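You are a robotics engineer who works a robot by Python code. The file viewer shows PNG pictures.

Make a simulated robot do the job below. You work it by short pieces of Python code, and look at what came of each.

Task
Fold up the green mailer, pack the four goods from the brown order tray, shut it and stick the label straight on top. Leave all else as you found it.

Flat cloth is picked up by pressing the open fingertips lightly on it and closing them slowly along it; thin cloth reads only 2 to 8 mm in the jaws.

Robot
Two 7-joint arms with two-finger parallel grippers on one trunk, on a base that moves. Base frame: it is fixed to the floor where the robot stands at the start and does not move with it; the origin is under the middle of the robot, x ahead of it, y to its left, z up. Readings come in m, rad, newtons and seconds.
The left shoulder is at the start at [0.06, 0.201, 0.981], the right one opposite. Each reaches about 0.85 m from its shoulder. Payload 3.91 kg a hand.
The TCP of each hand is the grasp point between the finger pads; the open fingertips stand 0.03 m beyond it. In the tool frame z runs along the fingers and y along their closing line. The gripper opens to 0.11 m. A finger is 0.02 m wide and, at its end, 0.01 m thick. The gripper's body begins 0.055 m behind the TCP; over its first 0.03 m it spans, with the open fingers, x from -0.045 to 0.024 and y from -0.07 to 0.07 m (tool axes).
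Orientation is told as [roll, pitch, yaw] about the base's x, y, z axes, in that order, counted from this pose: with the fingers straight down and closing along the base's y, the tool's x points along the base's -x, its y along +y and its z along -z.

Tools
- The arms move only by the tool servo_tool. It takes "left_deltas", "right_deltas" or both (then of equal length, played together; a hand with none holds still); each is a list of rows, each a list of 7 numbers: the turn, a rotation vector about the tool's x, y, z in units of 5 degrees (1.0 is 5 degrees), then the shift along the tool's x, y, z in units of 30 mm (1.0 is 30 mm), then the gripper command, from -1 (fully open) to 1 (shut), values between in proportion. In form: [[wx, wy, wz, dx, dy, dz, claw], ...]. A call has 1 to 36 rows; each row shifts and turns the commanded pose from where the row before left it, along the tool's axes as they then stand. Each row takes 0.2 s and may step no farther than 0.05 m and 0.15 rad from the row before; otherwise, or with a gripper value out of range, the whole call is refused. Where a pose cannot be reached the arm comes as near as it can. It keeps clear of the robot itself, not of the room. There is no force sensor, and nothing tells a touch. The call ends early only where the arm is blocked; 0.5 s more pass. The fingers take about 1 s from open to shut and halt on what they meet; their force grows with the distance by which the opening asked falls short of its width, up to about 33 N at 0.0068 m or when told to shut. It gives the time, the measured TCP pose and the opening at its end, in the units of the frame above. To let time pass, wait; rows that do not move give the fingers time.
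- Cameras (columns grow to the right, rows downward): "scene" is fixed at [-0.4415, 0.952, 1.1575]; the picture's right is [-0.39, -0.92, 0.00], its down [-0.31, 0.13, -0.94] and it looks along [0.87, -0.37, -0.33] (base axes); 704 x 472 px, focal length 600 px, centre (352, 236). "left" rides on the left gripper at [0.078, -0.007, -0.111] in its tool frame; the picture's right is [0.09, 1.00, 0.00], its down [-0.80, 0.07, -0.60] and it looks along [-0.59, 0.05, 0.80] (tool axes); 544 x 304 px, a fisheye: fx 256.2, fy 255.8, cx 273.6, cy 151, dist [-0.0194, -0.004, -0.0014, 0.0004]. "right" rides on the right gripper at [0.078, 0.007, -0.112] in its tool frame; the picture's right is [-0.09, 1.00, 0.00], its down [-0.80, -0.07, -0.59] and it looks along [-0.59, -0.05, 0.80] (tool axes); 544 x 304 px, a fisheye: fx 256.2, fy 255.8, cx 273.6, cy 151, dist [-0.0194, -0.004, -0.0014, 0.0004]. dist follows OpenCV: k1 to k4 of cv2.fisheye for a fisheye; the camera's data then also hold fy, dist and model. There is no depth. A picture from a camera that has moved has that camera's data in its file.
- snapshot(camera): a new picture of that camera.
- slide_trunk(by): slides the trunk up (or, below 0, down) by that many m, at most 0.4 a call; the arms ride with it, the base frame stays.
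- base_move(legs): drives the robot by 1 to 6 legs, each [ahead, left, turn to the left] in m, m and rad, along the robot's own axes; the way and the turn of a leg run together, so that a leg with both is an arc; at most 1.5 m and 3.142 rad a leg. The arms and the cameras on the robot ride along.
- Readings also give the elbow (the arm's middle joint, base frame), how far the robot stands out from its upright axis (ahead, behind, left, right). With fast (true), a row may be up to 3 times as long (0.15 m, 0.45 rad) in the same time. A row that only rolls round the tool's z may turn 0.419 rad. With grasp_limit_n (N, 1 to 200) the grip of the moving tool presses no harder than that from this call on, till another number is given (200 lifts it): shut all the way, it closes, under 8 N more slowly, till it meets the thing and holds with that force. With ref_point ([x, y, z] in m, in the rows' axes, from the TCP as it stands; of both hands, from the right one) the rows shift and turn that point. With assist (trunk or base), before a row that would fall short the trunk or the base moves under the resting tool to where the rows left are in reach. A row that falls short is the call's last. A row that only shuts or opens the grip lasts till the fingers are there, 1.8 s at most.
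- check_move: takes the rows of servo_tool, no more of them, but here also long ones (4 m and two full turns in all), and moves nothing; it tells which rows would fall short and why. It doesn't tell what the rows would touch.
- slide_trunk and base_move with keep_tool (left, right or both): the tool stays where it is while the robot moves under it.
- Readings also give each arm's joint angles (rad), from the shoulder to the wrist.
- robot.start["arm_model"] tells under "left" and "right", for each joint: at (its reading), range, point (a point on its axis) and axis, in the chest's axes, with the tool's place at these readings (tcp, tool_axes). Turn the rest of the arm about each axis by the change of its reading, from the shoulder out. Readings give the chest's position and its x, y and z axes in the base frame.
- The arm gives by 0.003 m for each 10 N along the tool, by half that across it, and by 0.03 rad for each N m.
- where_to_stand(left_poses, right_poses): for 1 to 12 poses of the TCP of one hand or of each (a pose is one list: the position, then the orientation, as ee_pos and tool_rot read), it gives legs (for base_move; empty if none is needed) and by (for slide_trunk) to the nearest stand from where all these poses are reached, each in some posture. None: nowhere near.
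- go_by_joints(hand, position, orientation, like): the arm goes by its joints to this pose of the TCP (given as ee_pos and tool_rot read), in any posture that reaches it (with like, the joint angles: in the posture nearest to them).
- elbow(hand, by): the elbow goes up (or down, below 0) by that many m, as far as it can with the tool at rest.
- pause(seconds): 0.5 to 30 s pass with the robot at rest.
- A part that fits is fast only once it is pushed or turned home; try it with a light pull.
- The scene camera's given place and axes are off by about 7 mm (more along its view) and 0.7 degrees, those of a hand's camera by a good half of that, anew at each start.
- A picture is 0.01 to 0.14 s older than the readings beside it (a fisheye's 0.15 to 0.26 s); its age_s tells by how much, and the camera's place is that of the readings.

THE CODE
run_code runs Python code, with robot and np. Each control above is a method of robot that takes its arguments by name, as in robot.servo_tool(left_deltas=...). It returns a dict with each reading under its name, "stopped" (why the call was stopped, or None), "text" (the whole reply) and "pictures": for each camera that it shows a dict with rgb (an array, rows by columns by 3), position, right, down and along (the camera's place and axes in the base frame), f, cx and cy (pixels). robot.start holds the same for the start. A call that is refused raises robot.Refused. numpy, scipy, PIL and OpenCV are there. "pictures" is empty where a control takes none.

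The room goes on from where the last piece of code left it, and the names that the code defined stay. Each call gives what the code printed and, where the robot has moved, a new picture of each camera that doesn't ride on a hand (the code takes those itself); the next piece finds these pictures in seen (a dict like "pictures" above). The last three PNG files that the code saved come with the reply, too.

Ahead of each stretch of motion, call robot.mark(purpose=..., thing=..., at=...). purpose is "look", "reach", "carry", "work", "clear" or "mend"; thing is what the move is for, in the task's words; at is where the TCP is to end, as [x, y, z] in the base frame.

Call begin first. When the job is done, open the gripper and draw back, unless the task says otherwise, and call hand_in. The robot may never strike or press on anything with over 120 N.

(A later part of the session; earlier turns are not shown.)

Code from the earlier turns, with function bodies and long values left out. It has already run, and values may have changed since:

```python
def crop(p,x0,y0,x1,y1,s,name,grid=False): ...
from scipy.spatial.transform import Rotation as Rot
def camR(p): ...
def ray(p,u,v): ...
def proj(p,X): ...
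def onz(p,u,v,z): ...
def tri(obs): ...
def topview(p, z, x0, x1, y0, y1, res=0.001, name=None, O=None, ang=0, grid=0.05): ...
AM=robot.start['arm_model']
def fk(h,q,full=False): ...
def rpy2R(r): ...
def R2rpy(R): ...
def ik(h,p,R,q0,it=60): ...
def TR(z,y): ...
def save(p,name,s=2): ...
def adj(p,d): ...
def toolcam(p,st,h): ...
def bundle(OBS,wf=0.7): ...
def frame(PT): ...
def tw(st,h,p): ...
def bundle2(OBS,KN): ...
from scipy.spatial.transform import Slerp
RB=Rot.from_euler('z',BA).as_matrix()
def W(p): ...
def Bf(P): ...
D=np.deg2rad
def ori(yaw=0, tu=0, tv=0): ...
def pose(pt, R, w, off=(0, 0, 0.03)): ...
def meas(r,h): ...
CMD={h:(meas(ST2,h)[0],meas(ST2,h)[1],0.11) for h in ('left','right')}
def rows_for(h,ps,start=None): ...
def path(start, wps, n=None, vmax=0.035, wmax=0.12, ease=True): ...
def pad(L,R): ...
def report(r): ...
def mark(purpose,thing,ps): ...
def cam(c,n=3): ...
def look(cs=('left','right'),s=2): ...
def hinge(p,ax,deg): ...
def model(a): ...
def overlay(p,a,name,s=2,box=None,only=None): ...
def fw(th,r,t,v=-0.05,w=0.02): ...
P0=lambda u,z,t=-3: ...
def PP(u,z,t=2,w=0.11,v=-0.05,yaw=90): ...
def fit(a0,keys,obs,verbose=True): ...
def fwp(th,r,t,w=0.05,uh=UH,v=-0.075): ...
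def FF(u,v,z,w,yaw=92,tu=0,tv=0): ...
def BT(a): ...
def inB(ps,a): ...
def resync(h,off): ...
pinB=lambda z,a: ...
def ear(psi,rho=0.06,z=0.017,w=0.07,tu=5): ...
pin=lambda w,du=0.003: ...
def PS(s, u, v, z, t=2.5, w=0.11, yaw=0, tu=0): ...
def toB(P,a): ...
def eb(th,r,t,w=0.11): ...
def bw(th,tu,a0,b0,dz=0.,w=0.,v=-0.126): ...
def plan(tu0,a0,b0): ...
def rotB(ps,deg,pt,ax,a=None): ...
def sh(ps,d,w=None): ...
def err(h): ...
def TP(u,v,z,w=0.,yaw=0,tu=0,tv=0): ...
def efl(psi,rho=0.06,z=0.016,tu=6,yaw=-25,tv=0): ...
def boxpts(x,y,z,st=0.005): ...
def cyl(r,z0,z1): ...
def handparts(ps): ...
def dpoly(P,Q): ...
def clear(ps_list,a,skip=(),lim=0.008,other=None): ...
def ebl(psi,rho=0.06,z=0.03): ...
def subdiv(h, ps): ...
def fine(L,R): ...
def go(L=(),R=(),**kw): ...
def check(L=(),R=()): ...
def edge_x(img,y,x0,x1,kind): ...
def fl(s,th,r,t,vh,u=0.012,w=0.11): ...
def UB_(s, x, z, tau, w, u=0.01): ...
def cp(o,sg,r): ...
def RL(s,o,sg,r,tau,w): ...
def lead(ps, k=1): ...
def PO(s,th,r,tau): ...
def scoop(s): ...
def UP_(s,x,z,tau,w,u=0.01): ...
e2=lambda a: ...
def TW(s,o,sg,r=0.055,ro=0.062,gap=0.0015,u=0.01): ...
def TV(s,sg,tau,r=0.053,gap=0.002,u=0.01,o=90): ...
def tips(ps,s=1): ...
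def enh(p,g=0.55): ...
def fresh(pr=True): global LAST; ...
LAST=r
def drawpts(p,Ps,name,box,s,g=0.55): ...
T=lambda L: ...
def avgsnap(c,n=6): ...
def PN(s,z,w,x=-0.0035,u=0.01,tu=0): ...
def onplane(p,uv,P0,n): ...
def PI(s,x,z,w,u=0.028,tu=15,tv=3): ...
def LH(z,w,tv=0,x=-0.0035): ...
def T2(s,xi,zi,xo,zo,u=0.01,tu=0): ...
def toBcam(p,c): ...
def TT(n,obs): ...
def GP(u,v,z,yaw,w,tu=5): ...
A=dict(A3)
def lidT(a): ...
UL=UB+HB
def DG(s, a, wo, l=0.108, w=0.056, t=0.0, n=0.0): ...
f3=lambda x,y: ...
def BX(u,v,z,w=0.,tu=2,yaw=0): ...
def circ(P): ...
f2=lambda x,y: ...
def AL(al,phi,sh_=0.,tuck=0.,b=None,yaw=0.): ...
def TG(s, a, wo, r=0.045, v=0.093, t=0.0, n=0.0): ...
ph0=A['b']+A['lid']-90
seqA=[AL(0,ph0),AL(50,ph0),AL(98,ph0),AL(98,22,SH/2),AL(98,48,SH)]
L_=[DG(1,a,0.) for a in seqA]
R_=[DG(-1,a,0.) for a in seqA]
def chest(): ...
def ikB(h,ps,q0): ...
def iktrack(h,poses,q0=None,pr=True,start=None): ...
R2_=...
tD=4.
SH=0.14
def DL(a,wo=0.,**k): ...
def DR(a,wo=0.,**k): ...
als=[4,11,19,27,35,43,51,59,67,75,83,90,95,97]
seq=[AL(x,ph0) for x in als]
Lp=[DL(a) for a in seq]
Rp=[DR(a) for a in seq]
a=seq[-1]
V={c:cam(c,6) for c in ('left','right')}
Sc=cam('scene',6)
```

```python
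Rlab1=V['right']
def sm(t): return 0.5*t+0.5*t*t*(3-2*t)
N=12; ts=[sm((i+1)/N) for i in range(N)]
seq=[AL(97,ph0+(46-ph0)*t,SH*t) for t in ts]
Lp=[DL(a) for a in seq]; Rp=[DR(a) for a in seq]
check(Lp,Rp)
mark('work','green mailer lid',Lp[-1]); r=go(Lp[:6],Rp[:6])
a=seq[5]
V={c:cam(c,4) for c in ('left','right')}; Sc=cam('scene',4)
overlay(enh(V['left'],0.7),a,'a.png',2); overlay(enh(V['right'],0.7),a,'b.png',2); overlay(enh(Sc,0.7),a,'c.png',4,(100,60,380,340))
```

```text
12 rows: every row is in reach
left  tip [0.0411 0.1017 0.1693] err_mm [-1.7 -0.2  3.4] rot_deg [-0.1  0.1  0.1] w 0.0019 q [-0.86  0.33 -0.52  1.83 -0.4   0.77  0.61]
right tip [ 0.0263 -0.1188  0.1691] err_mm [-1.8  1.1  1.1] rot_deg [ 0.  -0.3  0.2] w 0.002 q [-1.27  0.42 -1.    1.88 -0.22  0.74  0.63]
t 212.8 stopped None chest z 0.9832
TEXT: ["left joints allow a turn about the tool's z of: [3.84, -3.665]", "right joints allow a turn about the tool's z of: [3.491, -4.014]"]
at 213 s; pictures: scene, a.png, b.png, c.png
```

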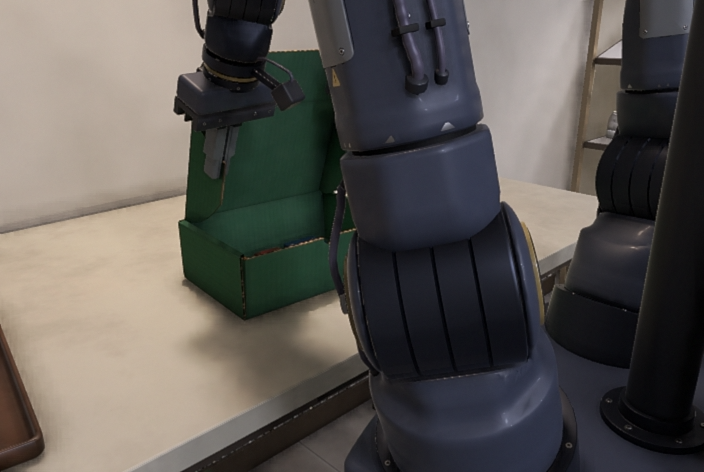

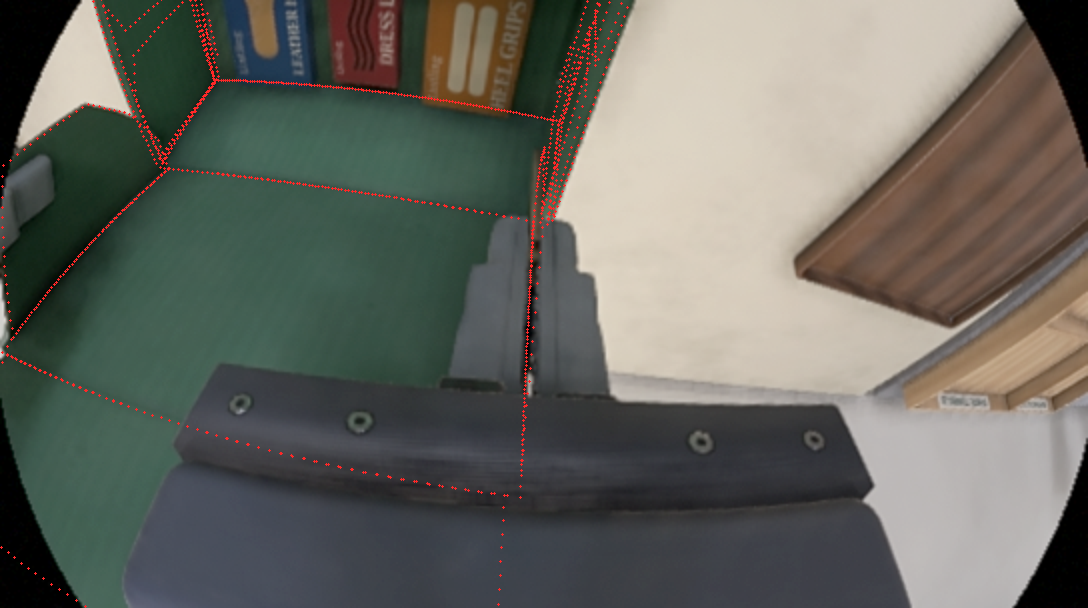

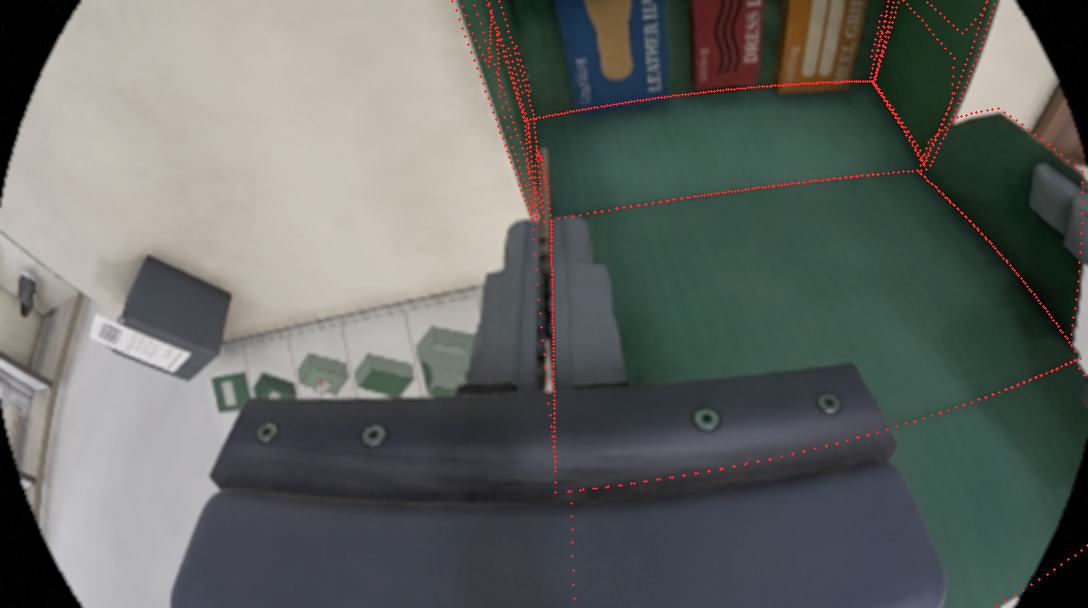

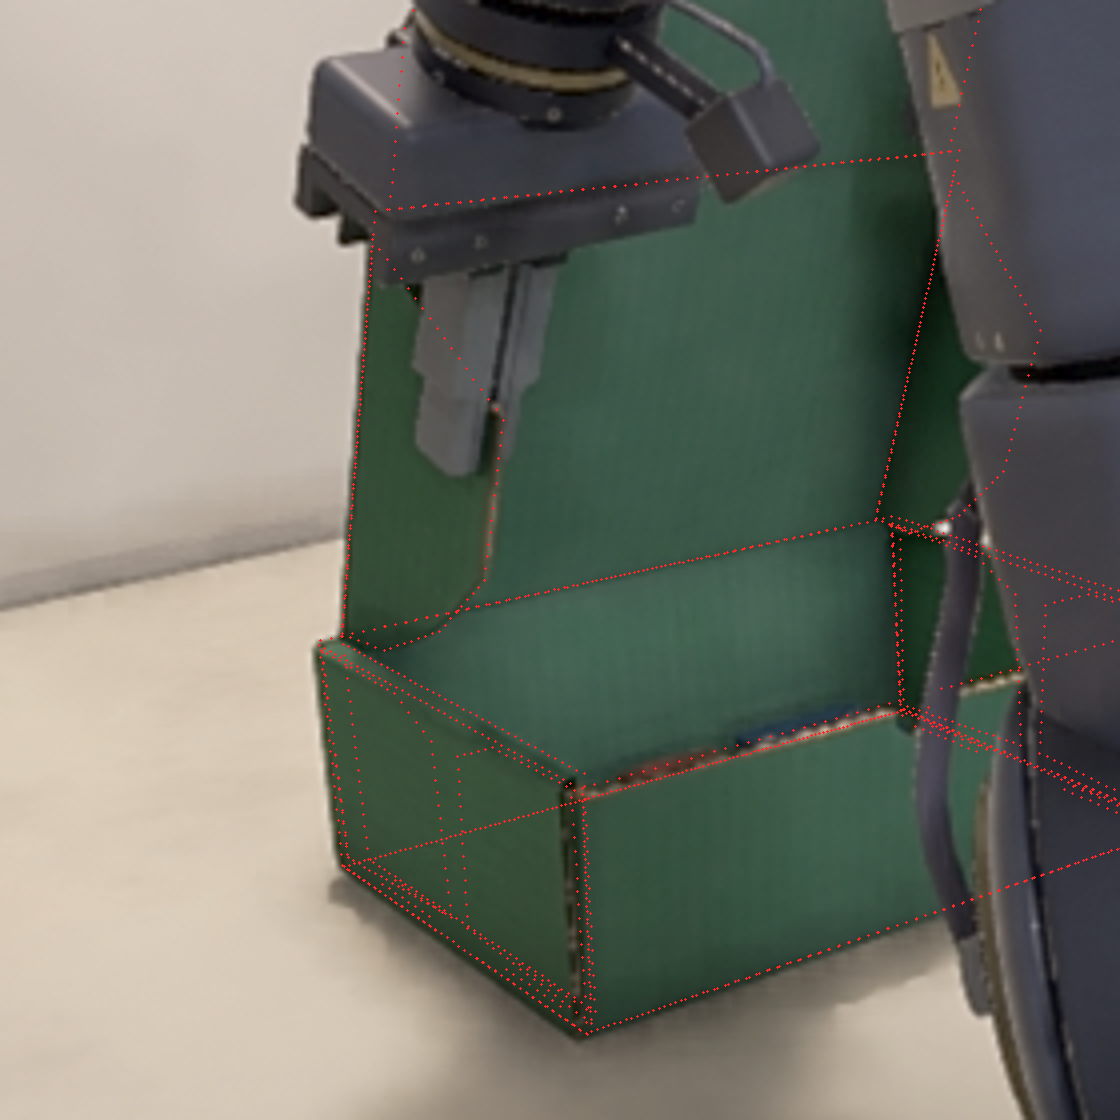

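```python
Rlab2=V['right']
Lq=[sh(p,[0,0,-0.001]) for p in Lp[6:]]; Rq=[sh(p,[0,0,-0.0007]) for p in Rp[6:]]
r=go(Lq,Rq)
a=seq[-1]
V={c:cam(c,6) for c in ('left','right')}; Sc=cam('scene',6)
overlay(enh(V['left'],0.7),a,'a.png',2); overlay(enh(V['right'],0.7),a,'b.png',2); overlay(enh(Sc,0.7),a,'c.png',4,(100,60,380,340))
print(Bf(r['left_elbow']),Bf(r['right_elbow']))
```

```text
left  tip [0.0867 0.1032 0.1208] err_mm [ 0.4 -0.3  2.8] rot_deg [-0.1 -0.3 -0.4] w 0.0019 q [-1.26  0.74 -1.17  2.13 -0.76 -0.19  1.18]
right tip [ 0.0697 -0.1173  0.1221] err_mm [-1.6  1.   1.8] rot_deg [-0.  -0.3 -0.3] w 0.002 q [-1.38  0.8  -1.22  2.17 -0.3  -0.08  0.92]
t 214.4 stopped None chest z 0.9832
TEXT: ["left joints allow a turn about the tool's z of: [0.349, -4.014]", "right joints allow a turn about the tool's z of: [3.84, -1.396]"]
[-0.3162  0.0764  0.4879] [-0.3355 -0.0686  0.4825]
at 214 s; pictures: scene, a.png, b.png, c.png
```

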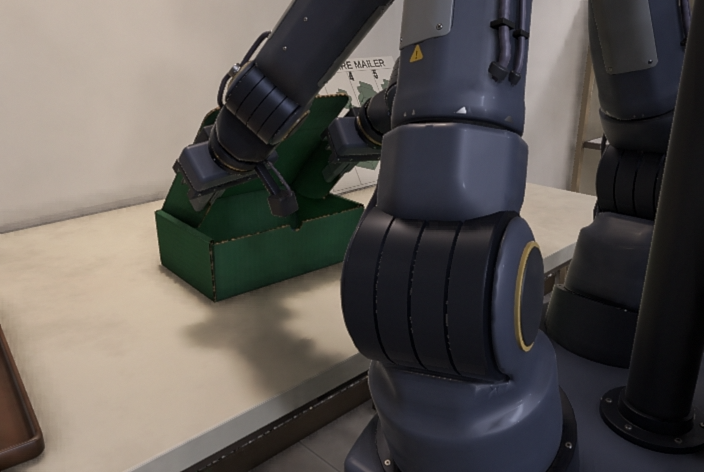

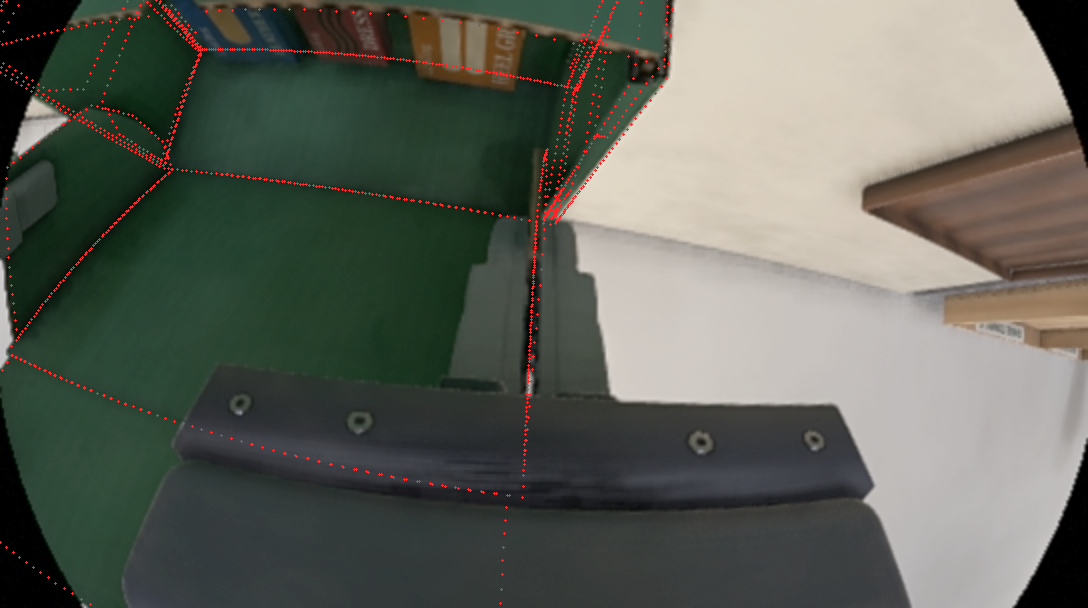

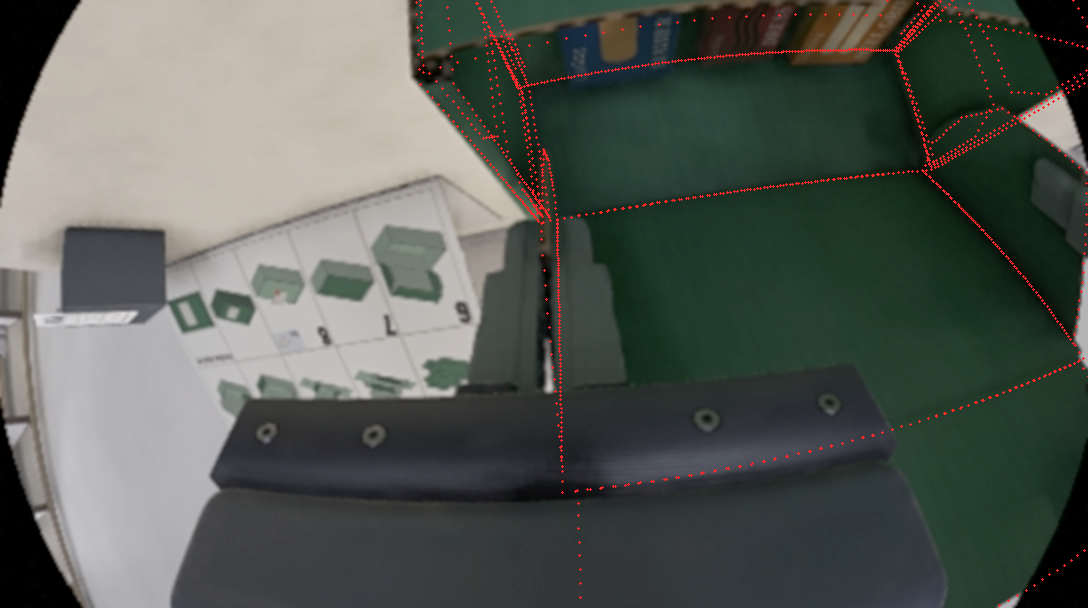

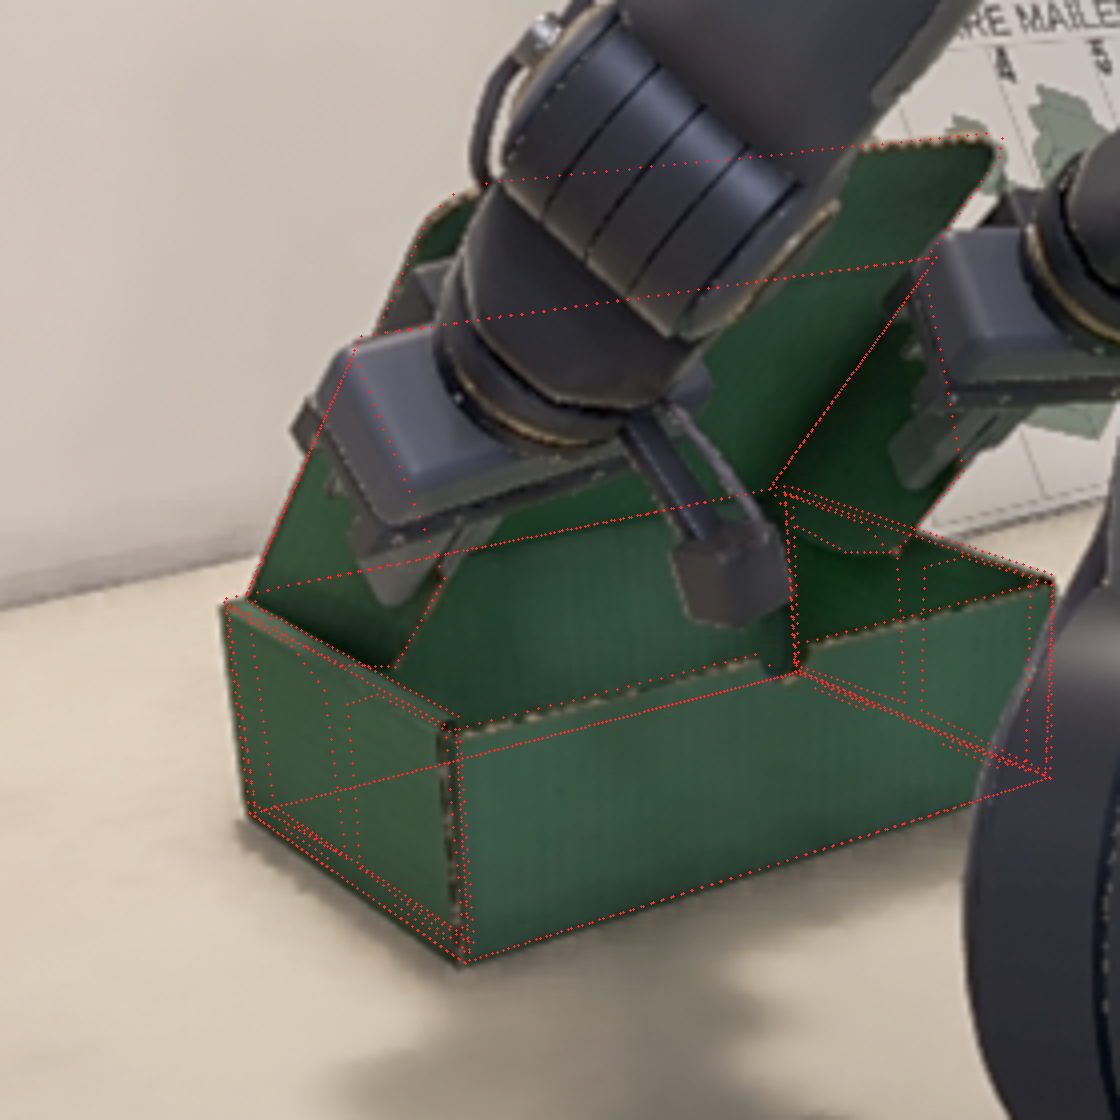

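```python
Rlab3=V['right']
A0=dict(A)
a=AL(90,46,SH); a['dL']=97
def LP(a,l,w,v):  # point in lid coordinates: l along lid, w along its inner normal
    return (lidT(a)@np.array([UL+l,v,w,1]))[:3]
r0=sh(DR(AL(93,46,SH),0.026),[0,0,-0.0007]); r1=DR(AL(91,46,SH),0.028,l=0.150,w=0.058); r9=TG(-1,a,0.034,v=0.140); r10=TG(-1,a,0.03,v=0.094)
sl=Slerp([0,1],Rot.from_matrix([r1[1],r9[1]]))
mid=[pose(LP(a,0.172,0.056,-0.135),sl(0.12).as_matrix(),0.03),pose(LP(a,0.195,0.040,-0.160),sl(0.5).as_matrix(),0.032),pose(LP(a,0.208,0.010,-0.160),sl(0.88).as_matrix(),0.034)]
Rp=[r0]+path(r0,[r1]+mid+[r9,r10],wmax=0.135,vmax=0.025)
clear(Rp,a,skip=(),lim=0.008,other=CMD['left'])
check(R=Rp)
R2_=[TG(-1,AL(90,ph,SH,be),0.) for ph,be in [(46,0),(47,25),(49,50),(52,75),(56,101),(68,101)]]
print(robot.check_move(right_deltas=rows_for('right',Rp[1::2]+[Rp[-1]]+R2_))['text'])
```

```text
24 rows: every row is in reach
every row is in reach
at 214 s; pictures: scene
```

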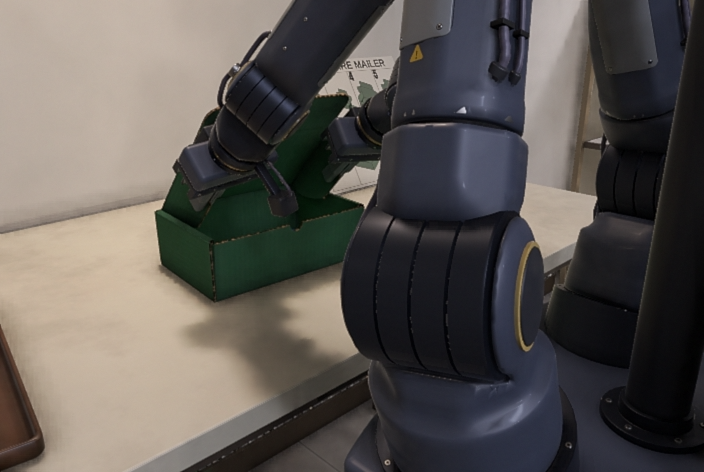

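```python
mark('reach','green mailer tuck flap',Rp[-1]); r=go(R=Rp)
V={c:cam(c,6) for c in ('left','right')}; Sc=cam('scene',6)
overlay(enh(V['left'],0.7),a,'a.png',2); overlay(enh(V['right'],0.7),a,'b.png',3); overlay(enh(Sc,0.7),a,'c.png',4,(130,60,410,320))
print(Bf(r['left_elbow']),Bf(r['right_elbow']))
```

```text
left  tip [0.0878 0.1023 0.1197] err_mm [ 1.6 -1.3  1.8] rot_deg [-0.1  0.1 -0.2] w 0.0019 q [-1.26  0.73 -1.17  2.13 -0.76 -0.18  1.18]
right tip [ 0.0356 -0.0982  0.2318] err_mm [-2.2  0.5 -0.2] rot_deg [ 0.3 -0.4 -0.1] w 0.0302 q [-0.18  0.6  -0.59  1.73 -1.74 -1.72 -0.04]
t 219.8 stopped None chest z 0.9799
TEXT: ["right joints allow a turn about the tool's z of: [2.967, -2.967]"]
[-0.3143  0.0773  0.4902] [-0.1926 -0.273   0.4521]
at 220 s; pictures: scene, a.png, b.png, c.png
```

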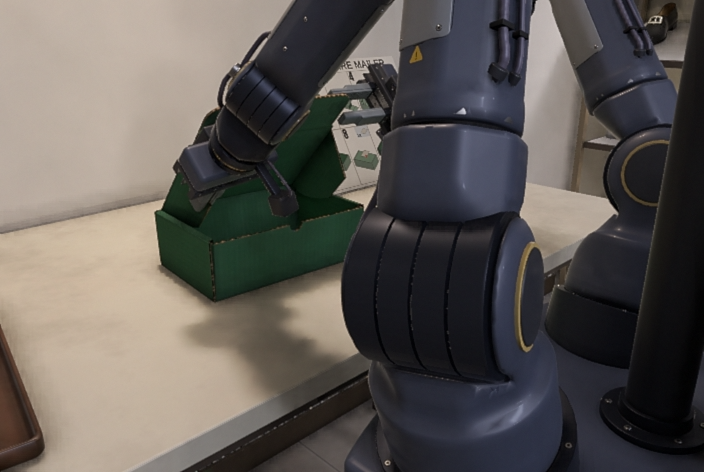

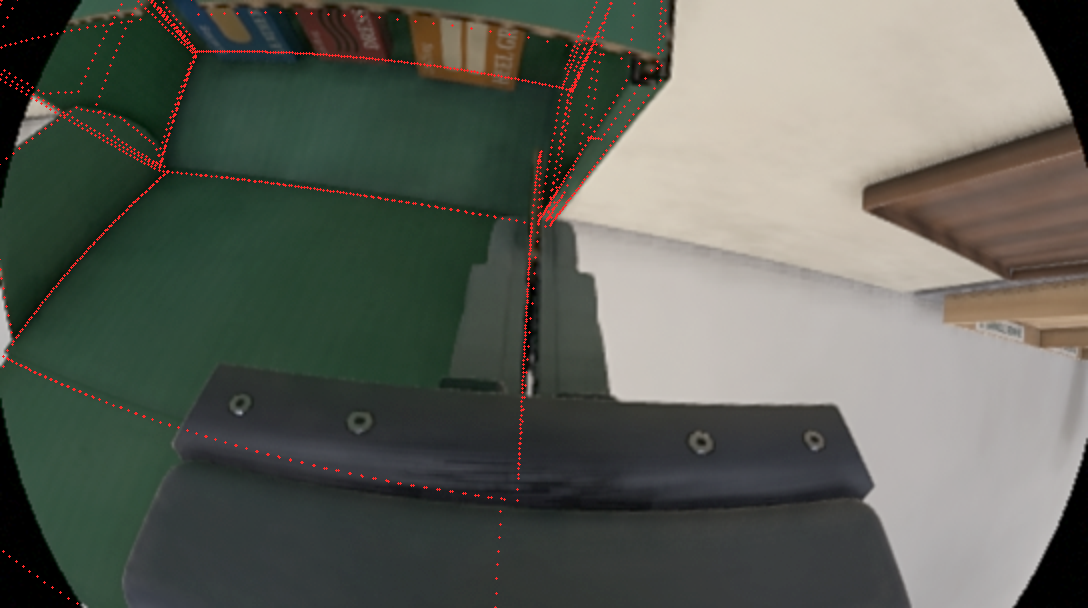

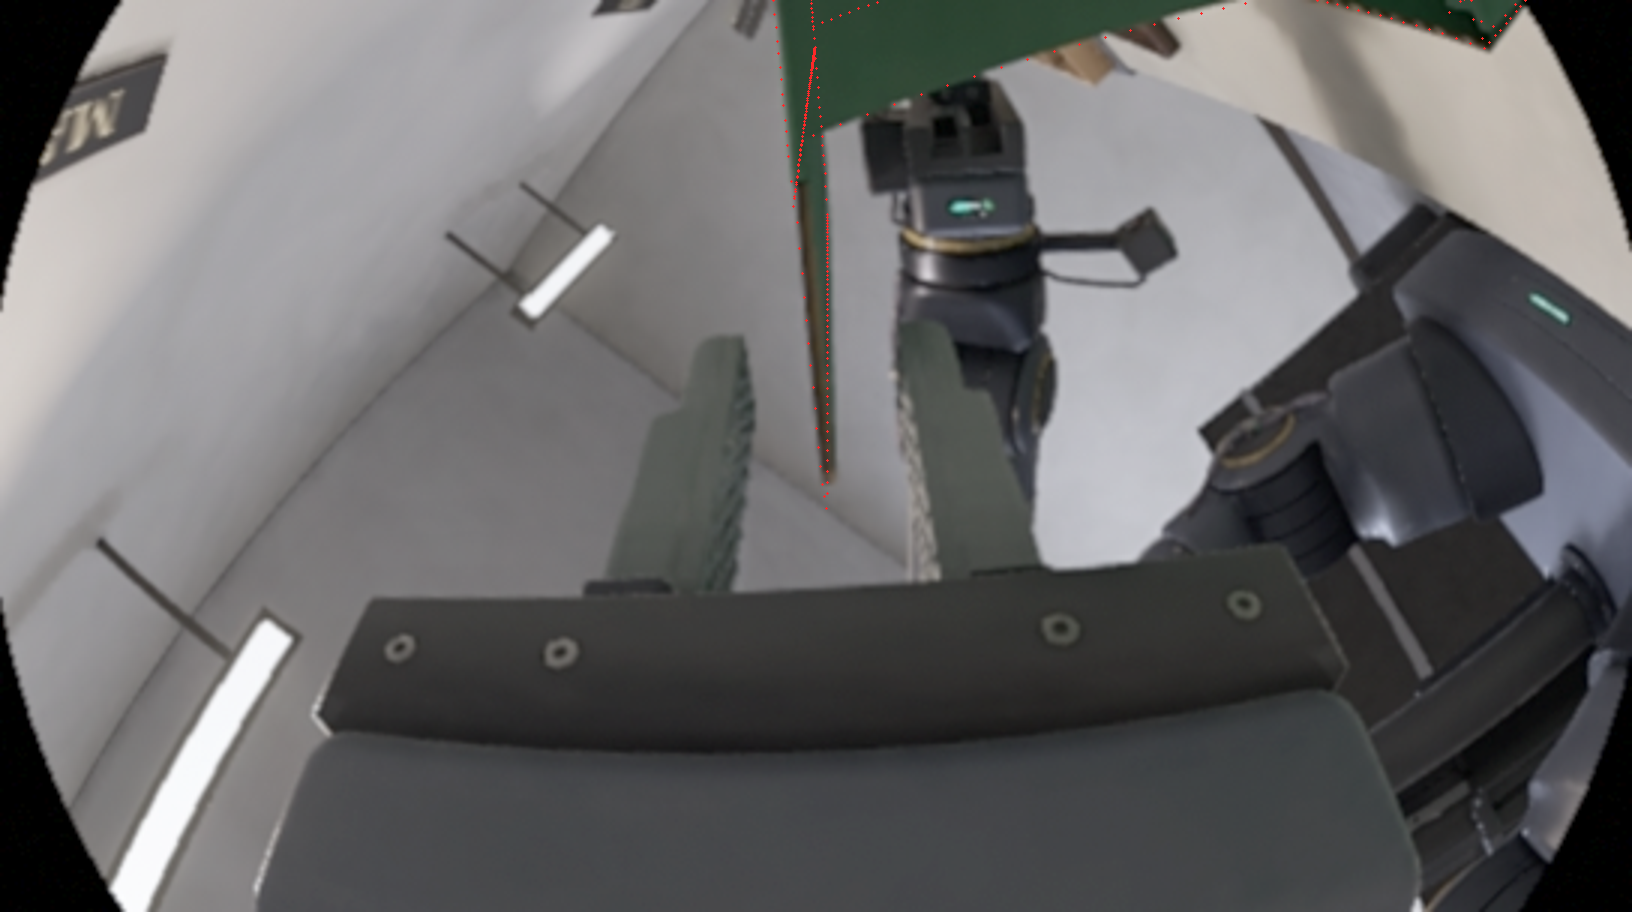

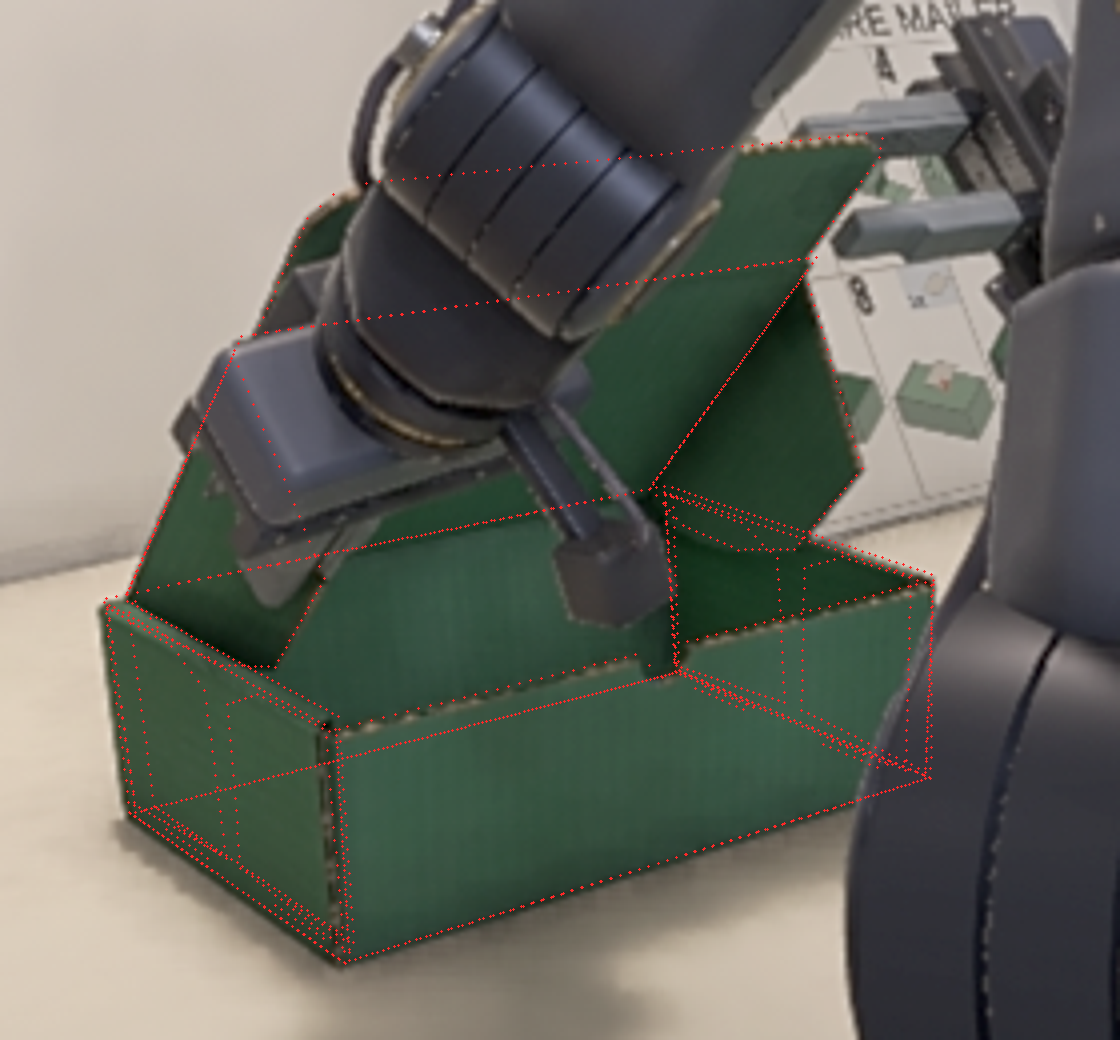

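```python
a=AL(90,46,SH)
l0=sh(DL(AL(93,46,SH),0.026),[0,0,-0.001]); l1=DL(AL(91,46,SH),0.028,l=0.150,w=0.058)
def BXa(a,u,v,z,w=0.,tu=0,yaw=0,tv=0): return inB(pose((u,v,z),ori(yaw,tu,tv),w),a)
l2=pose(LP(a,0.165,0.056,0.150),l1[1],0.035)
l3=BXa(a,-0.055,0.198,0.185,0.045,tu=36); l4=BXa(a,-0.02,0.19,0.228,0.06,tu=18); l5=BXa(a,0.0,0.10,0.232,0.07,tu=6); l6=BXa(a,-0.008,0.02,0.20,0.07,tu=4)
Lp=[l0]+path(l0,[l1,l2,l3,l4,l5,l6],wmax=0.12,vmax=0.025)
N=15; ts=[sm((i+1)/N) for i in range(N)]
seq=[AL(90,46+9*t*t,SH,101*t) for t in ts]
k=max(9,len(Lp)-N)
Rp=[TG(-1,a,0.,v=0.094)]*k+[TG(-1,s_,0.,v=0.094) for s_ in seq]
Lp,Rp=pad(Lp,Rp); aa=([a]*k+seq+[seq[-1]]*10)[:len(Lp)]
print(len(Lp),k); clear(Lp,aa,lim=0.008,other=Rp); clear(Rp,aa,skip=('tuck',),lim=0.006)
print(robot.check_move(left_deltas=rows_for('left',fine(Lp,Rp)[0]),right_deltas=rows_for('right',fine(Lp,Rp)[1]))['text'])
```

```text
24 9
22 [ 0.033 -0.098  0.143] f+/dR 4
23 [ 0.035 -0.099  0.139] f+/dR 3
every row is in reach
at 220 s; pictures: scene
```

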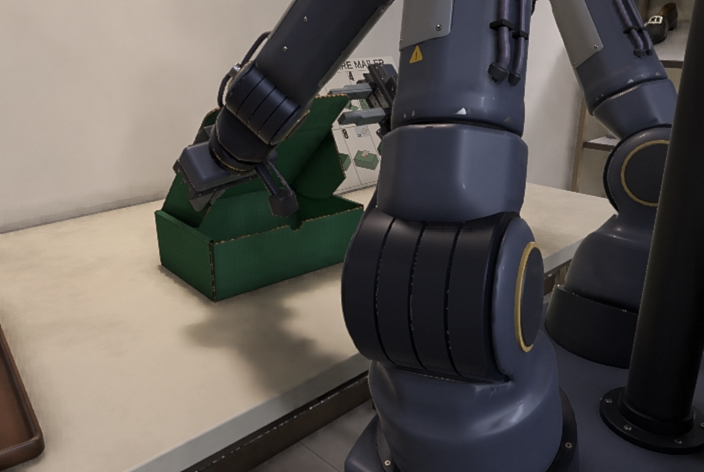

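```python
mark('reach','green mailer tuck flap',Rp[0]); r=go(R=[Rp[0]],quiet=True); print(r['right_width'],err('right'))
assert 0.001<r['right_width']<0.004
mark('clear','green mailer left dust flap',Lp[k-1]); r=go(Lp[:k],Rp[:k],quiet=True); print(err('left'),err('right'))
mark('work','green mailer tuck flap',Rp[-1]); r=go(Lp[k:],Rp[k:])
a=seq[-1]
V={c:cam(c,6) for c in ('left','right')}; Sc=cam('scene',6)
overlay(enh(V['left'],0.7),a,'a.png',2); overlay(enh(V['right'],0.7),a,'b.png',3); overlay(enh(Sc,0.7),a,'c.png',4,(130,60,410,320))
```

```text
0.002 [-2.1775  1.5729  0.5375]
[-0.7038 -0.7402  2.2851] [-2.2832  1.2921  0.5375]
left  tip [0.0984 0.01   0.2014] err_mm [-0.1 -1.5  1.4] rot_deg [-0.1 -0.1  0.2] w 0.0702 q [-0.78  0.79 -0.52  1.06  0.02  1.42  0.28]
right tip [ 0.0355 -0.0975  0.1415] err_mm [0.3 1.1 2.2] rot_deg [-0.3 -0.3  0.1] w 0.002 q [-0.02  0.78 -0.46  1.74 -1.78 -1.68 -2.17]
t 227.9 stopped None chest z 0.9805
TEXT: ["left joints allow a turn about the tool's z of: [3.665, -3.142]", "right joints allow a turn about the tool's z of: [5.061, -0.873]"]
at 228 s; pictures: scene, a.png, b.png, c.png
```

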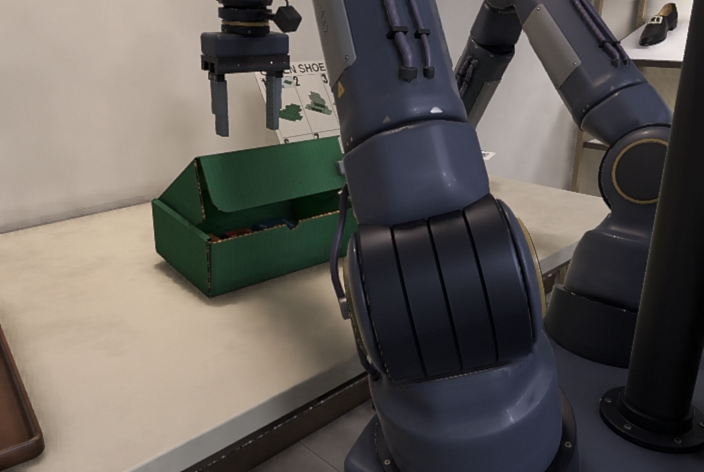

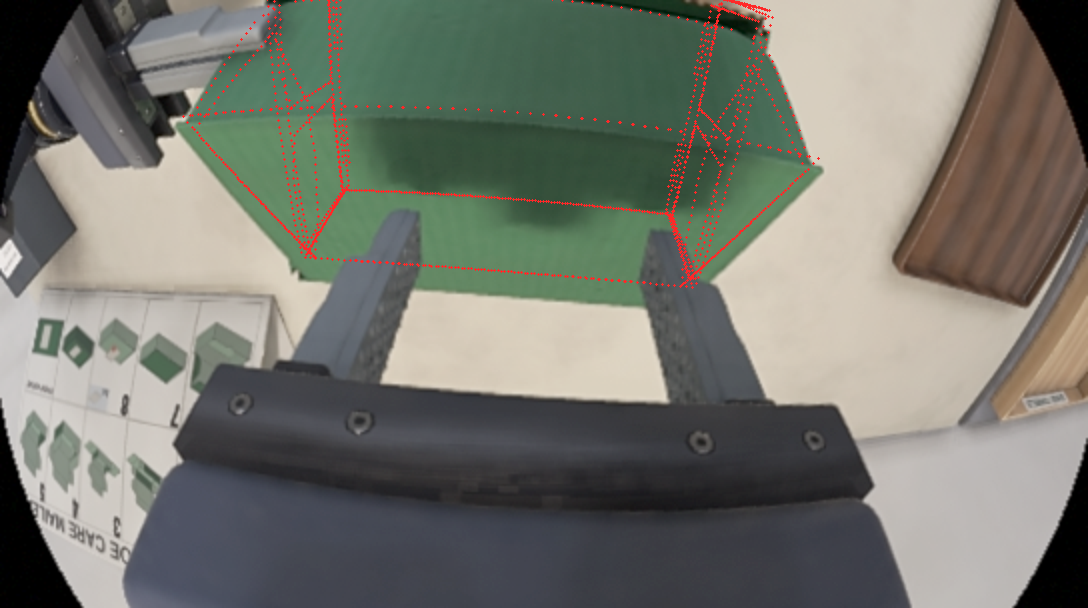

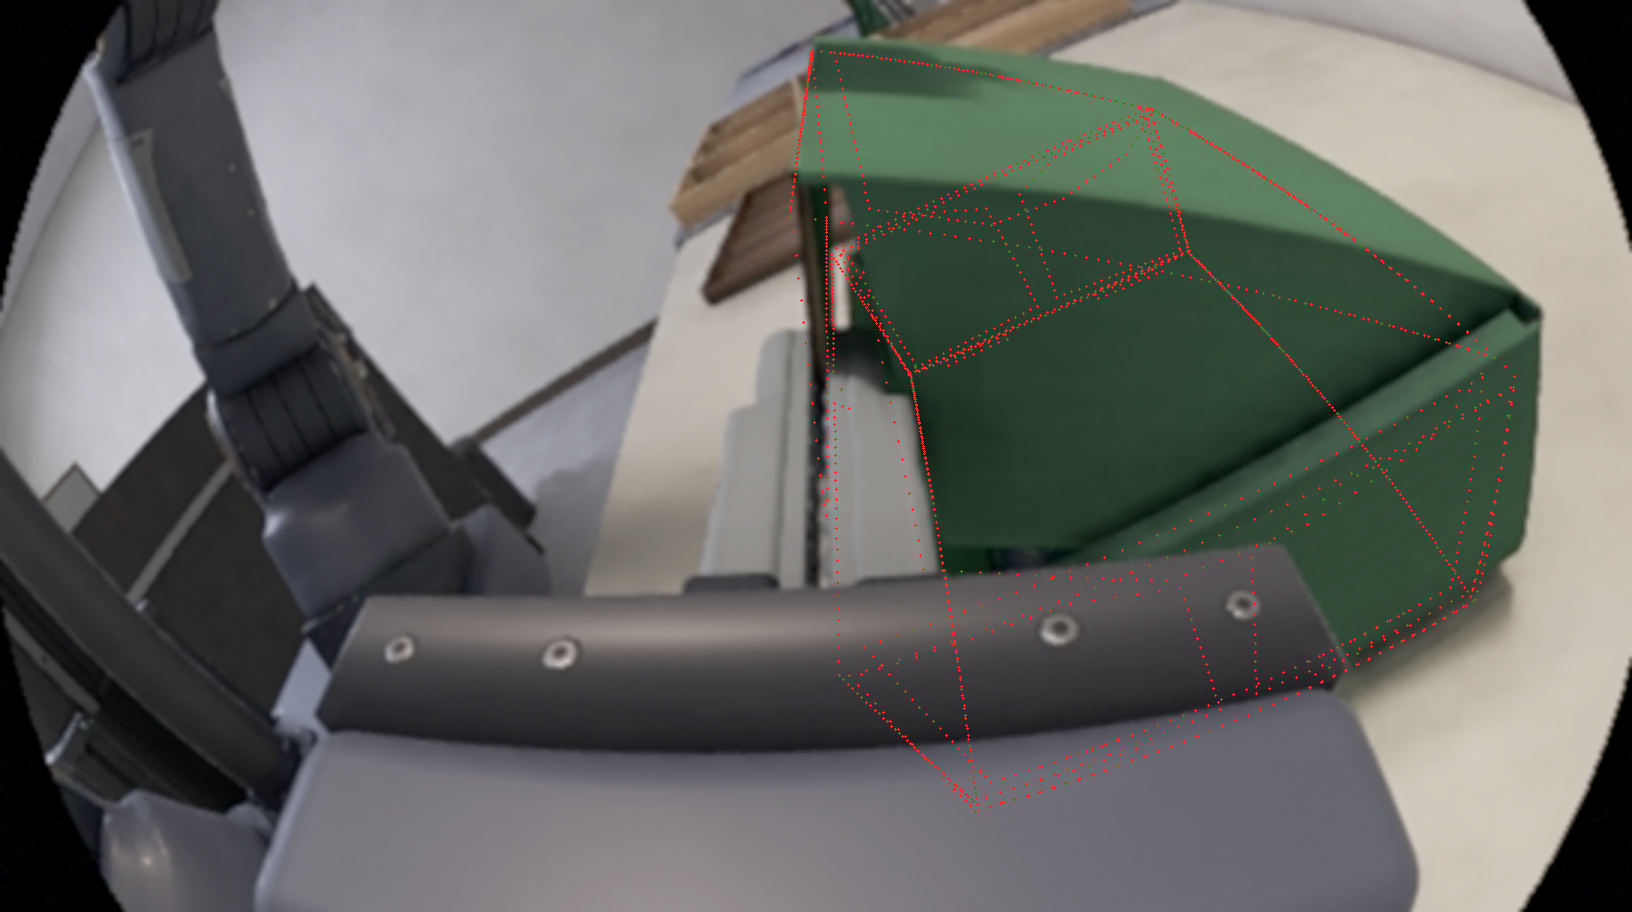

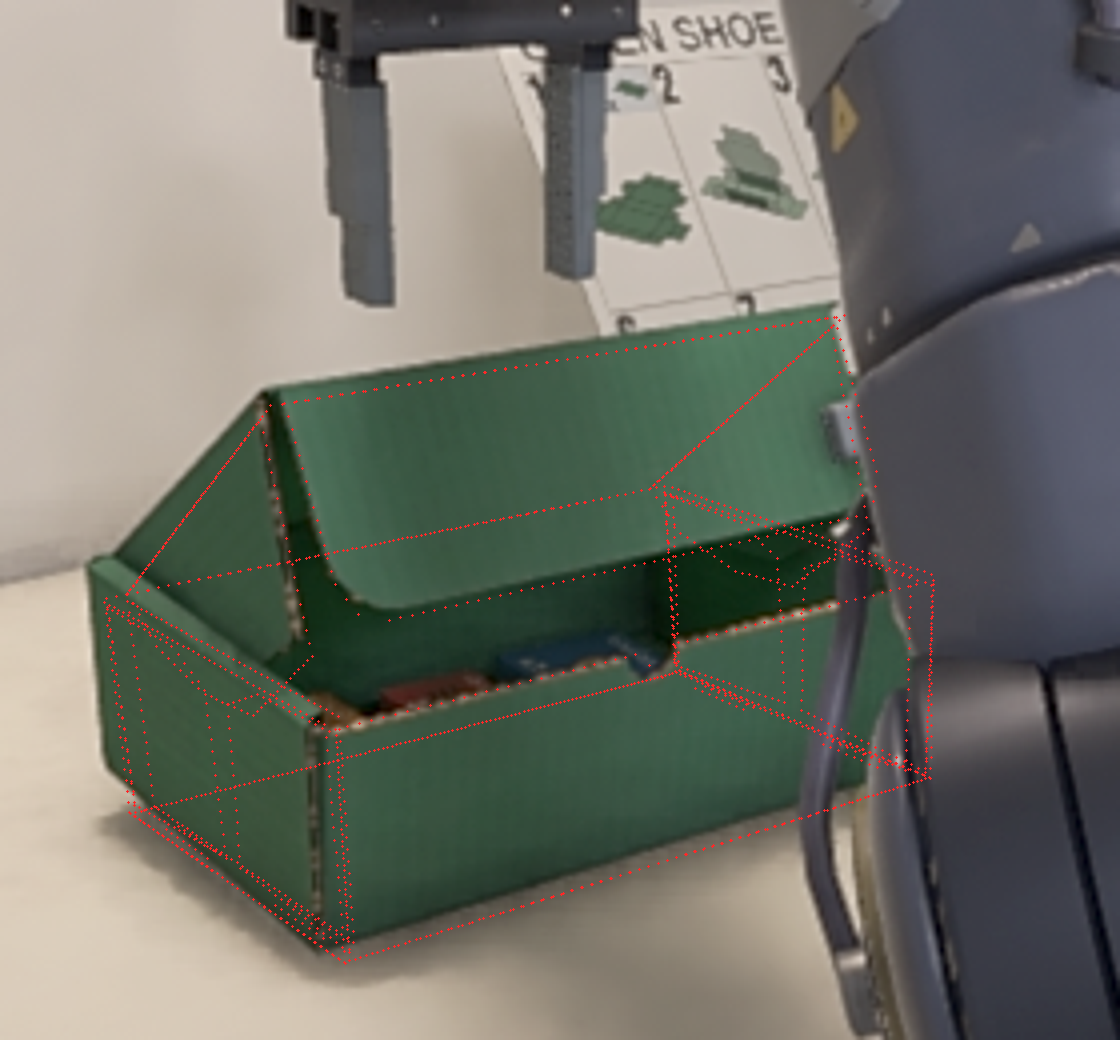

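```python
fs=lambda x,y:(130+x/4-0.375,60+y/4-0.375)
pl,pr=V['left'],V['right']
pts={'tuckL':[(Sc,*fs(268,391)),(pl,*f2(822,169)),(pr,*f3(815,38))],'tuckR':[(pl,*f2(177,124)),(pr,*f3(797,173))],'hingeL':[(Sc,*fs(115,554)),(pr,*f3(1160,78))],'hingeR':[(pl,*f2(300,279)),(pr,*f3(1538,303))]}
X={k_:TT(k_,o) for k_,o in pts.items()}
for k_ in X: print(k_,toB(X[k_],a).round(4))
M=model(a); print('model',toB(M['lid'],a).round(4)); print(toB(M['tuck'][[3,4]],a).round(4))
print('front-left bottom',toB(onz(Sc,*fs(321,949),0),a).round(4),'top',toB(onplane(Sc,fs(330,731),inB((np.array([0,0.125,0]),np.eye(3),0),a)[0],BT(a)[0][:,1]),a).round(4))
p_,R_,w_=meas(LAST,'right'); print(toB(p_+0.03*R_[:,2],a), toB(CMD['right'][0]+0.03*CMD['right'][1][:,2],a))
```

```text
tuckL [0.0708 0.1112 0.1847] [array([-0.6, -0.1]), array([-1. ,  0.6]), array([-0.7,  0.3])]
tuckR [ 0.0549 -0.1231  0.1857] [array([0.5, 2.1]), array([-2.8,  2.3])]
hingeL [0.2108 0.1017 0.1001] [array([-0.2, -0.5]), array([0. , 0.5])]
hingeR [ 0.1939 -0.1402  0.1015] [array([-0.2,  1. ]), array([-1. ,  1.5])]
tuckL [-0.0423  0.1176  0.1847]
tuckR [-0.0424 -0.1172  0.1857]
hingeL [0.0981 0.1176 0.1001]
hingeR [ 0.0975 -0.1249  0.1015]
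model [[ 0.0899 -0.118   0.0859]
 [-0.0452 -0.118   0.1805]
 [-0.0452  0.118   0.1805]
 [ 0.0899  0.118   0.0859]]
[[-0.0757 -0.098   0.112 ]
 [-0.0757  0.098   0.112 ]]
front-left bottom [-0.0666  0.1276  0.    ] top [-0.0819  0.125   0.0818]
[-0.0634 -0.0929  0.1415] [-0.0635 -0.094   0.1394]
at 228 s; pictures: none, as the robot has not moved
```

```python
Ab=AL(90,55,SH)   # box frame for the left hand
def LLd(u,z,w=0.07,v=0.01,dz=-0.0035): return inB(pose((u,v,z+dz),ori(0,0,0),w,off=(0.01,0,0.03)),Ab)
def onlid(ph,l=0.10,hu=0.091): return (hu-l*np.sin(D(ph))+0.00125*np.cos(D(ph)),0.086+l*np.cos(D(ph))+0.00125*np.sin(D(ph)))
L1_=path(CMD['left'],[LLd(0.012,0.168),LLd(0.0128,0.156)],n=3)+[LLd(0.012,0.151),LLd(*onlid(53.8))]
phs=[56.5,59,62,65,67.5,69]
L2_=[LLd(*onlid(p-1.2)) for p in phs]; seq=[AL(90,p,SH,101) for p in phs]; R2_=[TG(-1,s_,0.,v=0.094) for s_ in seq]
check(L1_+L2_,[CMD['right']]*len(L1_)+R2_)
mark('work','green mailer lid',L2_[-1]); r=go(L1_+L2_,[CMD['right']]*len(L1_)+R2_)
a=AL(90,68,SH+0.001,102)
V={c:cam(c,6) for c in ('left','right')}; Sc=cam('scene',6)
overlay(enh(V['left'],0.7),a,'a.png',2); overlay(enh(V['right'],0.7),a,'b.png',3); overlay(enh(Sc,0.7),a,'c.png',4,(130,60,410,320))
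```

```text
11 rows: every row is in reach
left  tip [ 0.114  -0.0009  0.124 ] err_mm [-0.6 -1.3  2.6] rot_deg [ 0.  -0.1  0.1] w 0.0703 q [-0.71  0.94 -0.52  1.04  0.09  1.35  0.26]
right tip [ 0.0271 -0.0972  0.1007] err_mm [0.2 0.8 0.1] rot_deg [-0.2  0.   0.1] w 0.0021 q [ 0.03  0.87 -0.45  1.76 -1.78 -1.68 -2.52]
t 230.6 stopped None chest z 0.9797
TEXT: ["left joints allow a turn about the tool's z of: [3.665, -3.142]", "right joints allow a turn about the tool's z of: [5.411, -0.524]"]
at 231 s; pictures: scene, a.png, b.png, c.png
```

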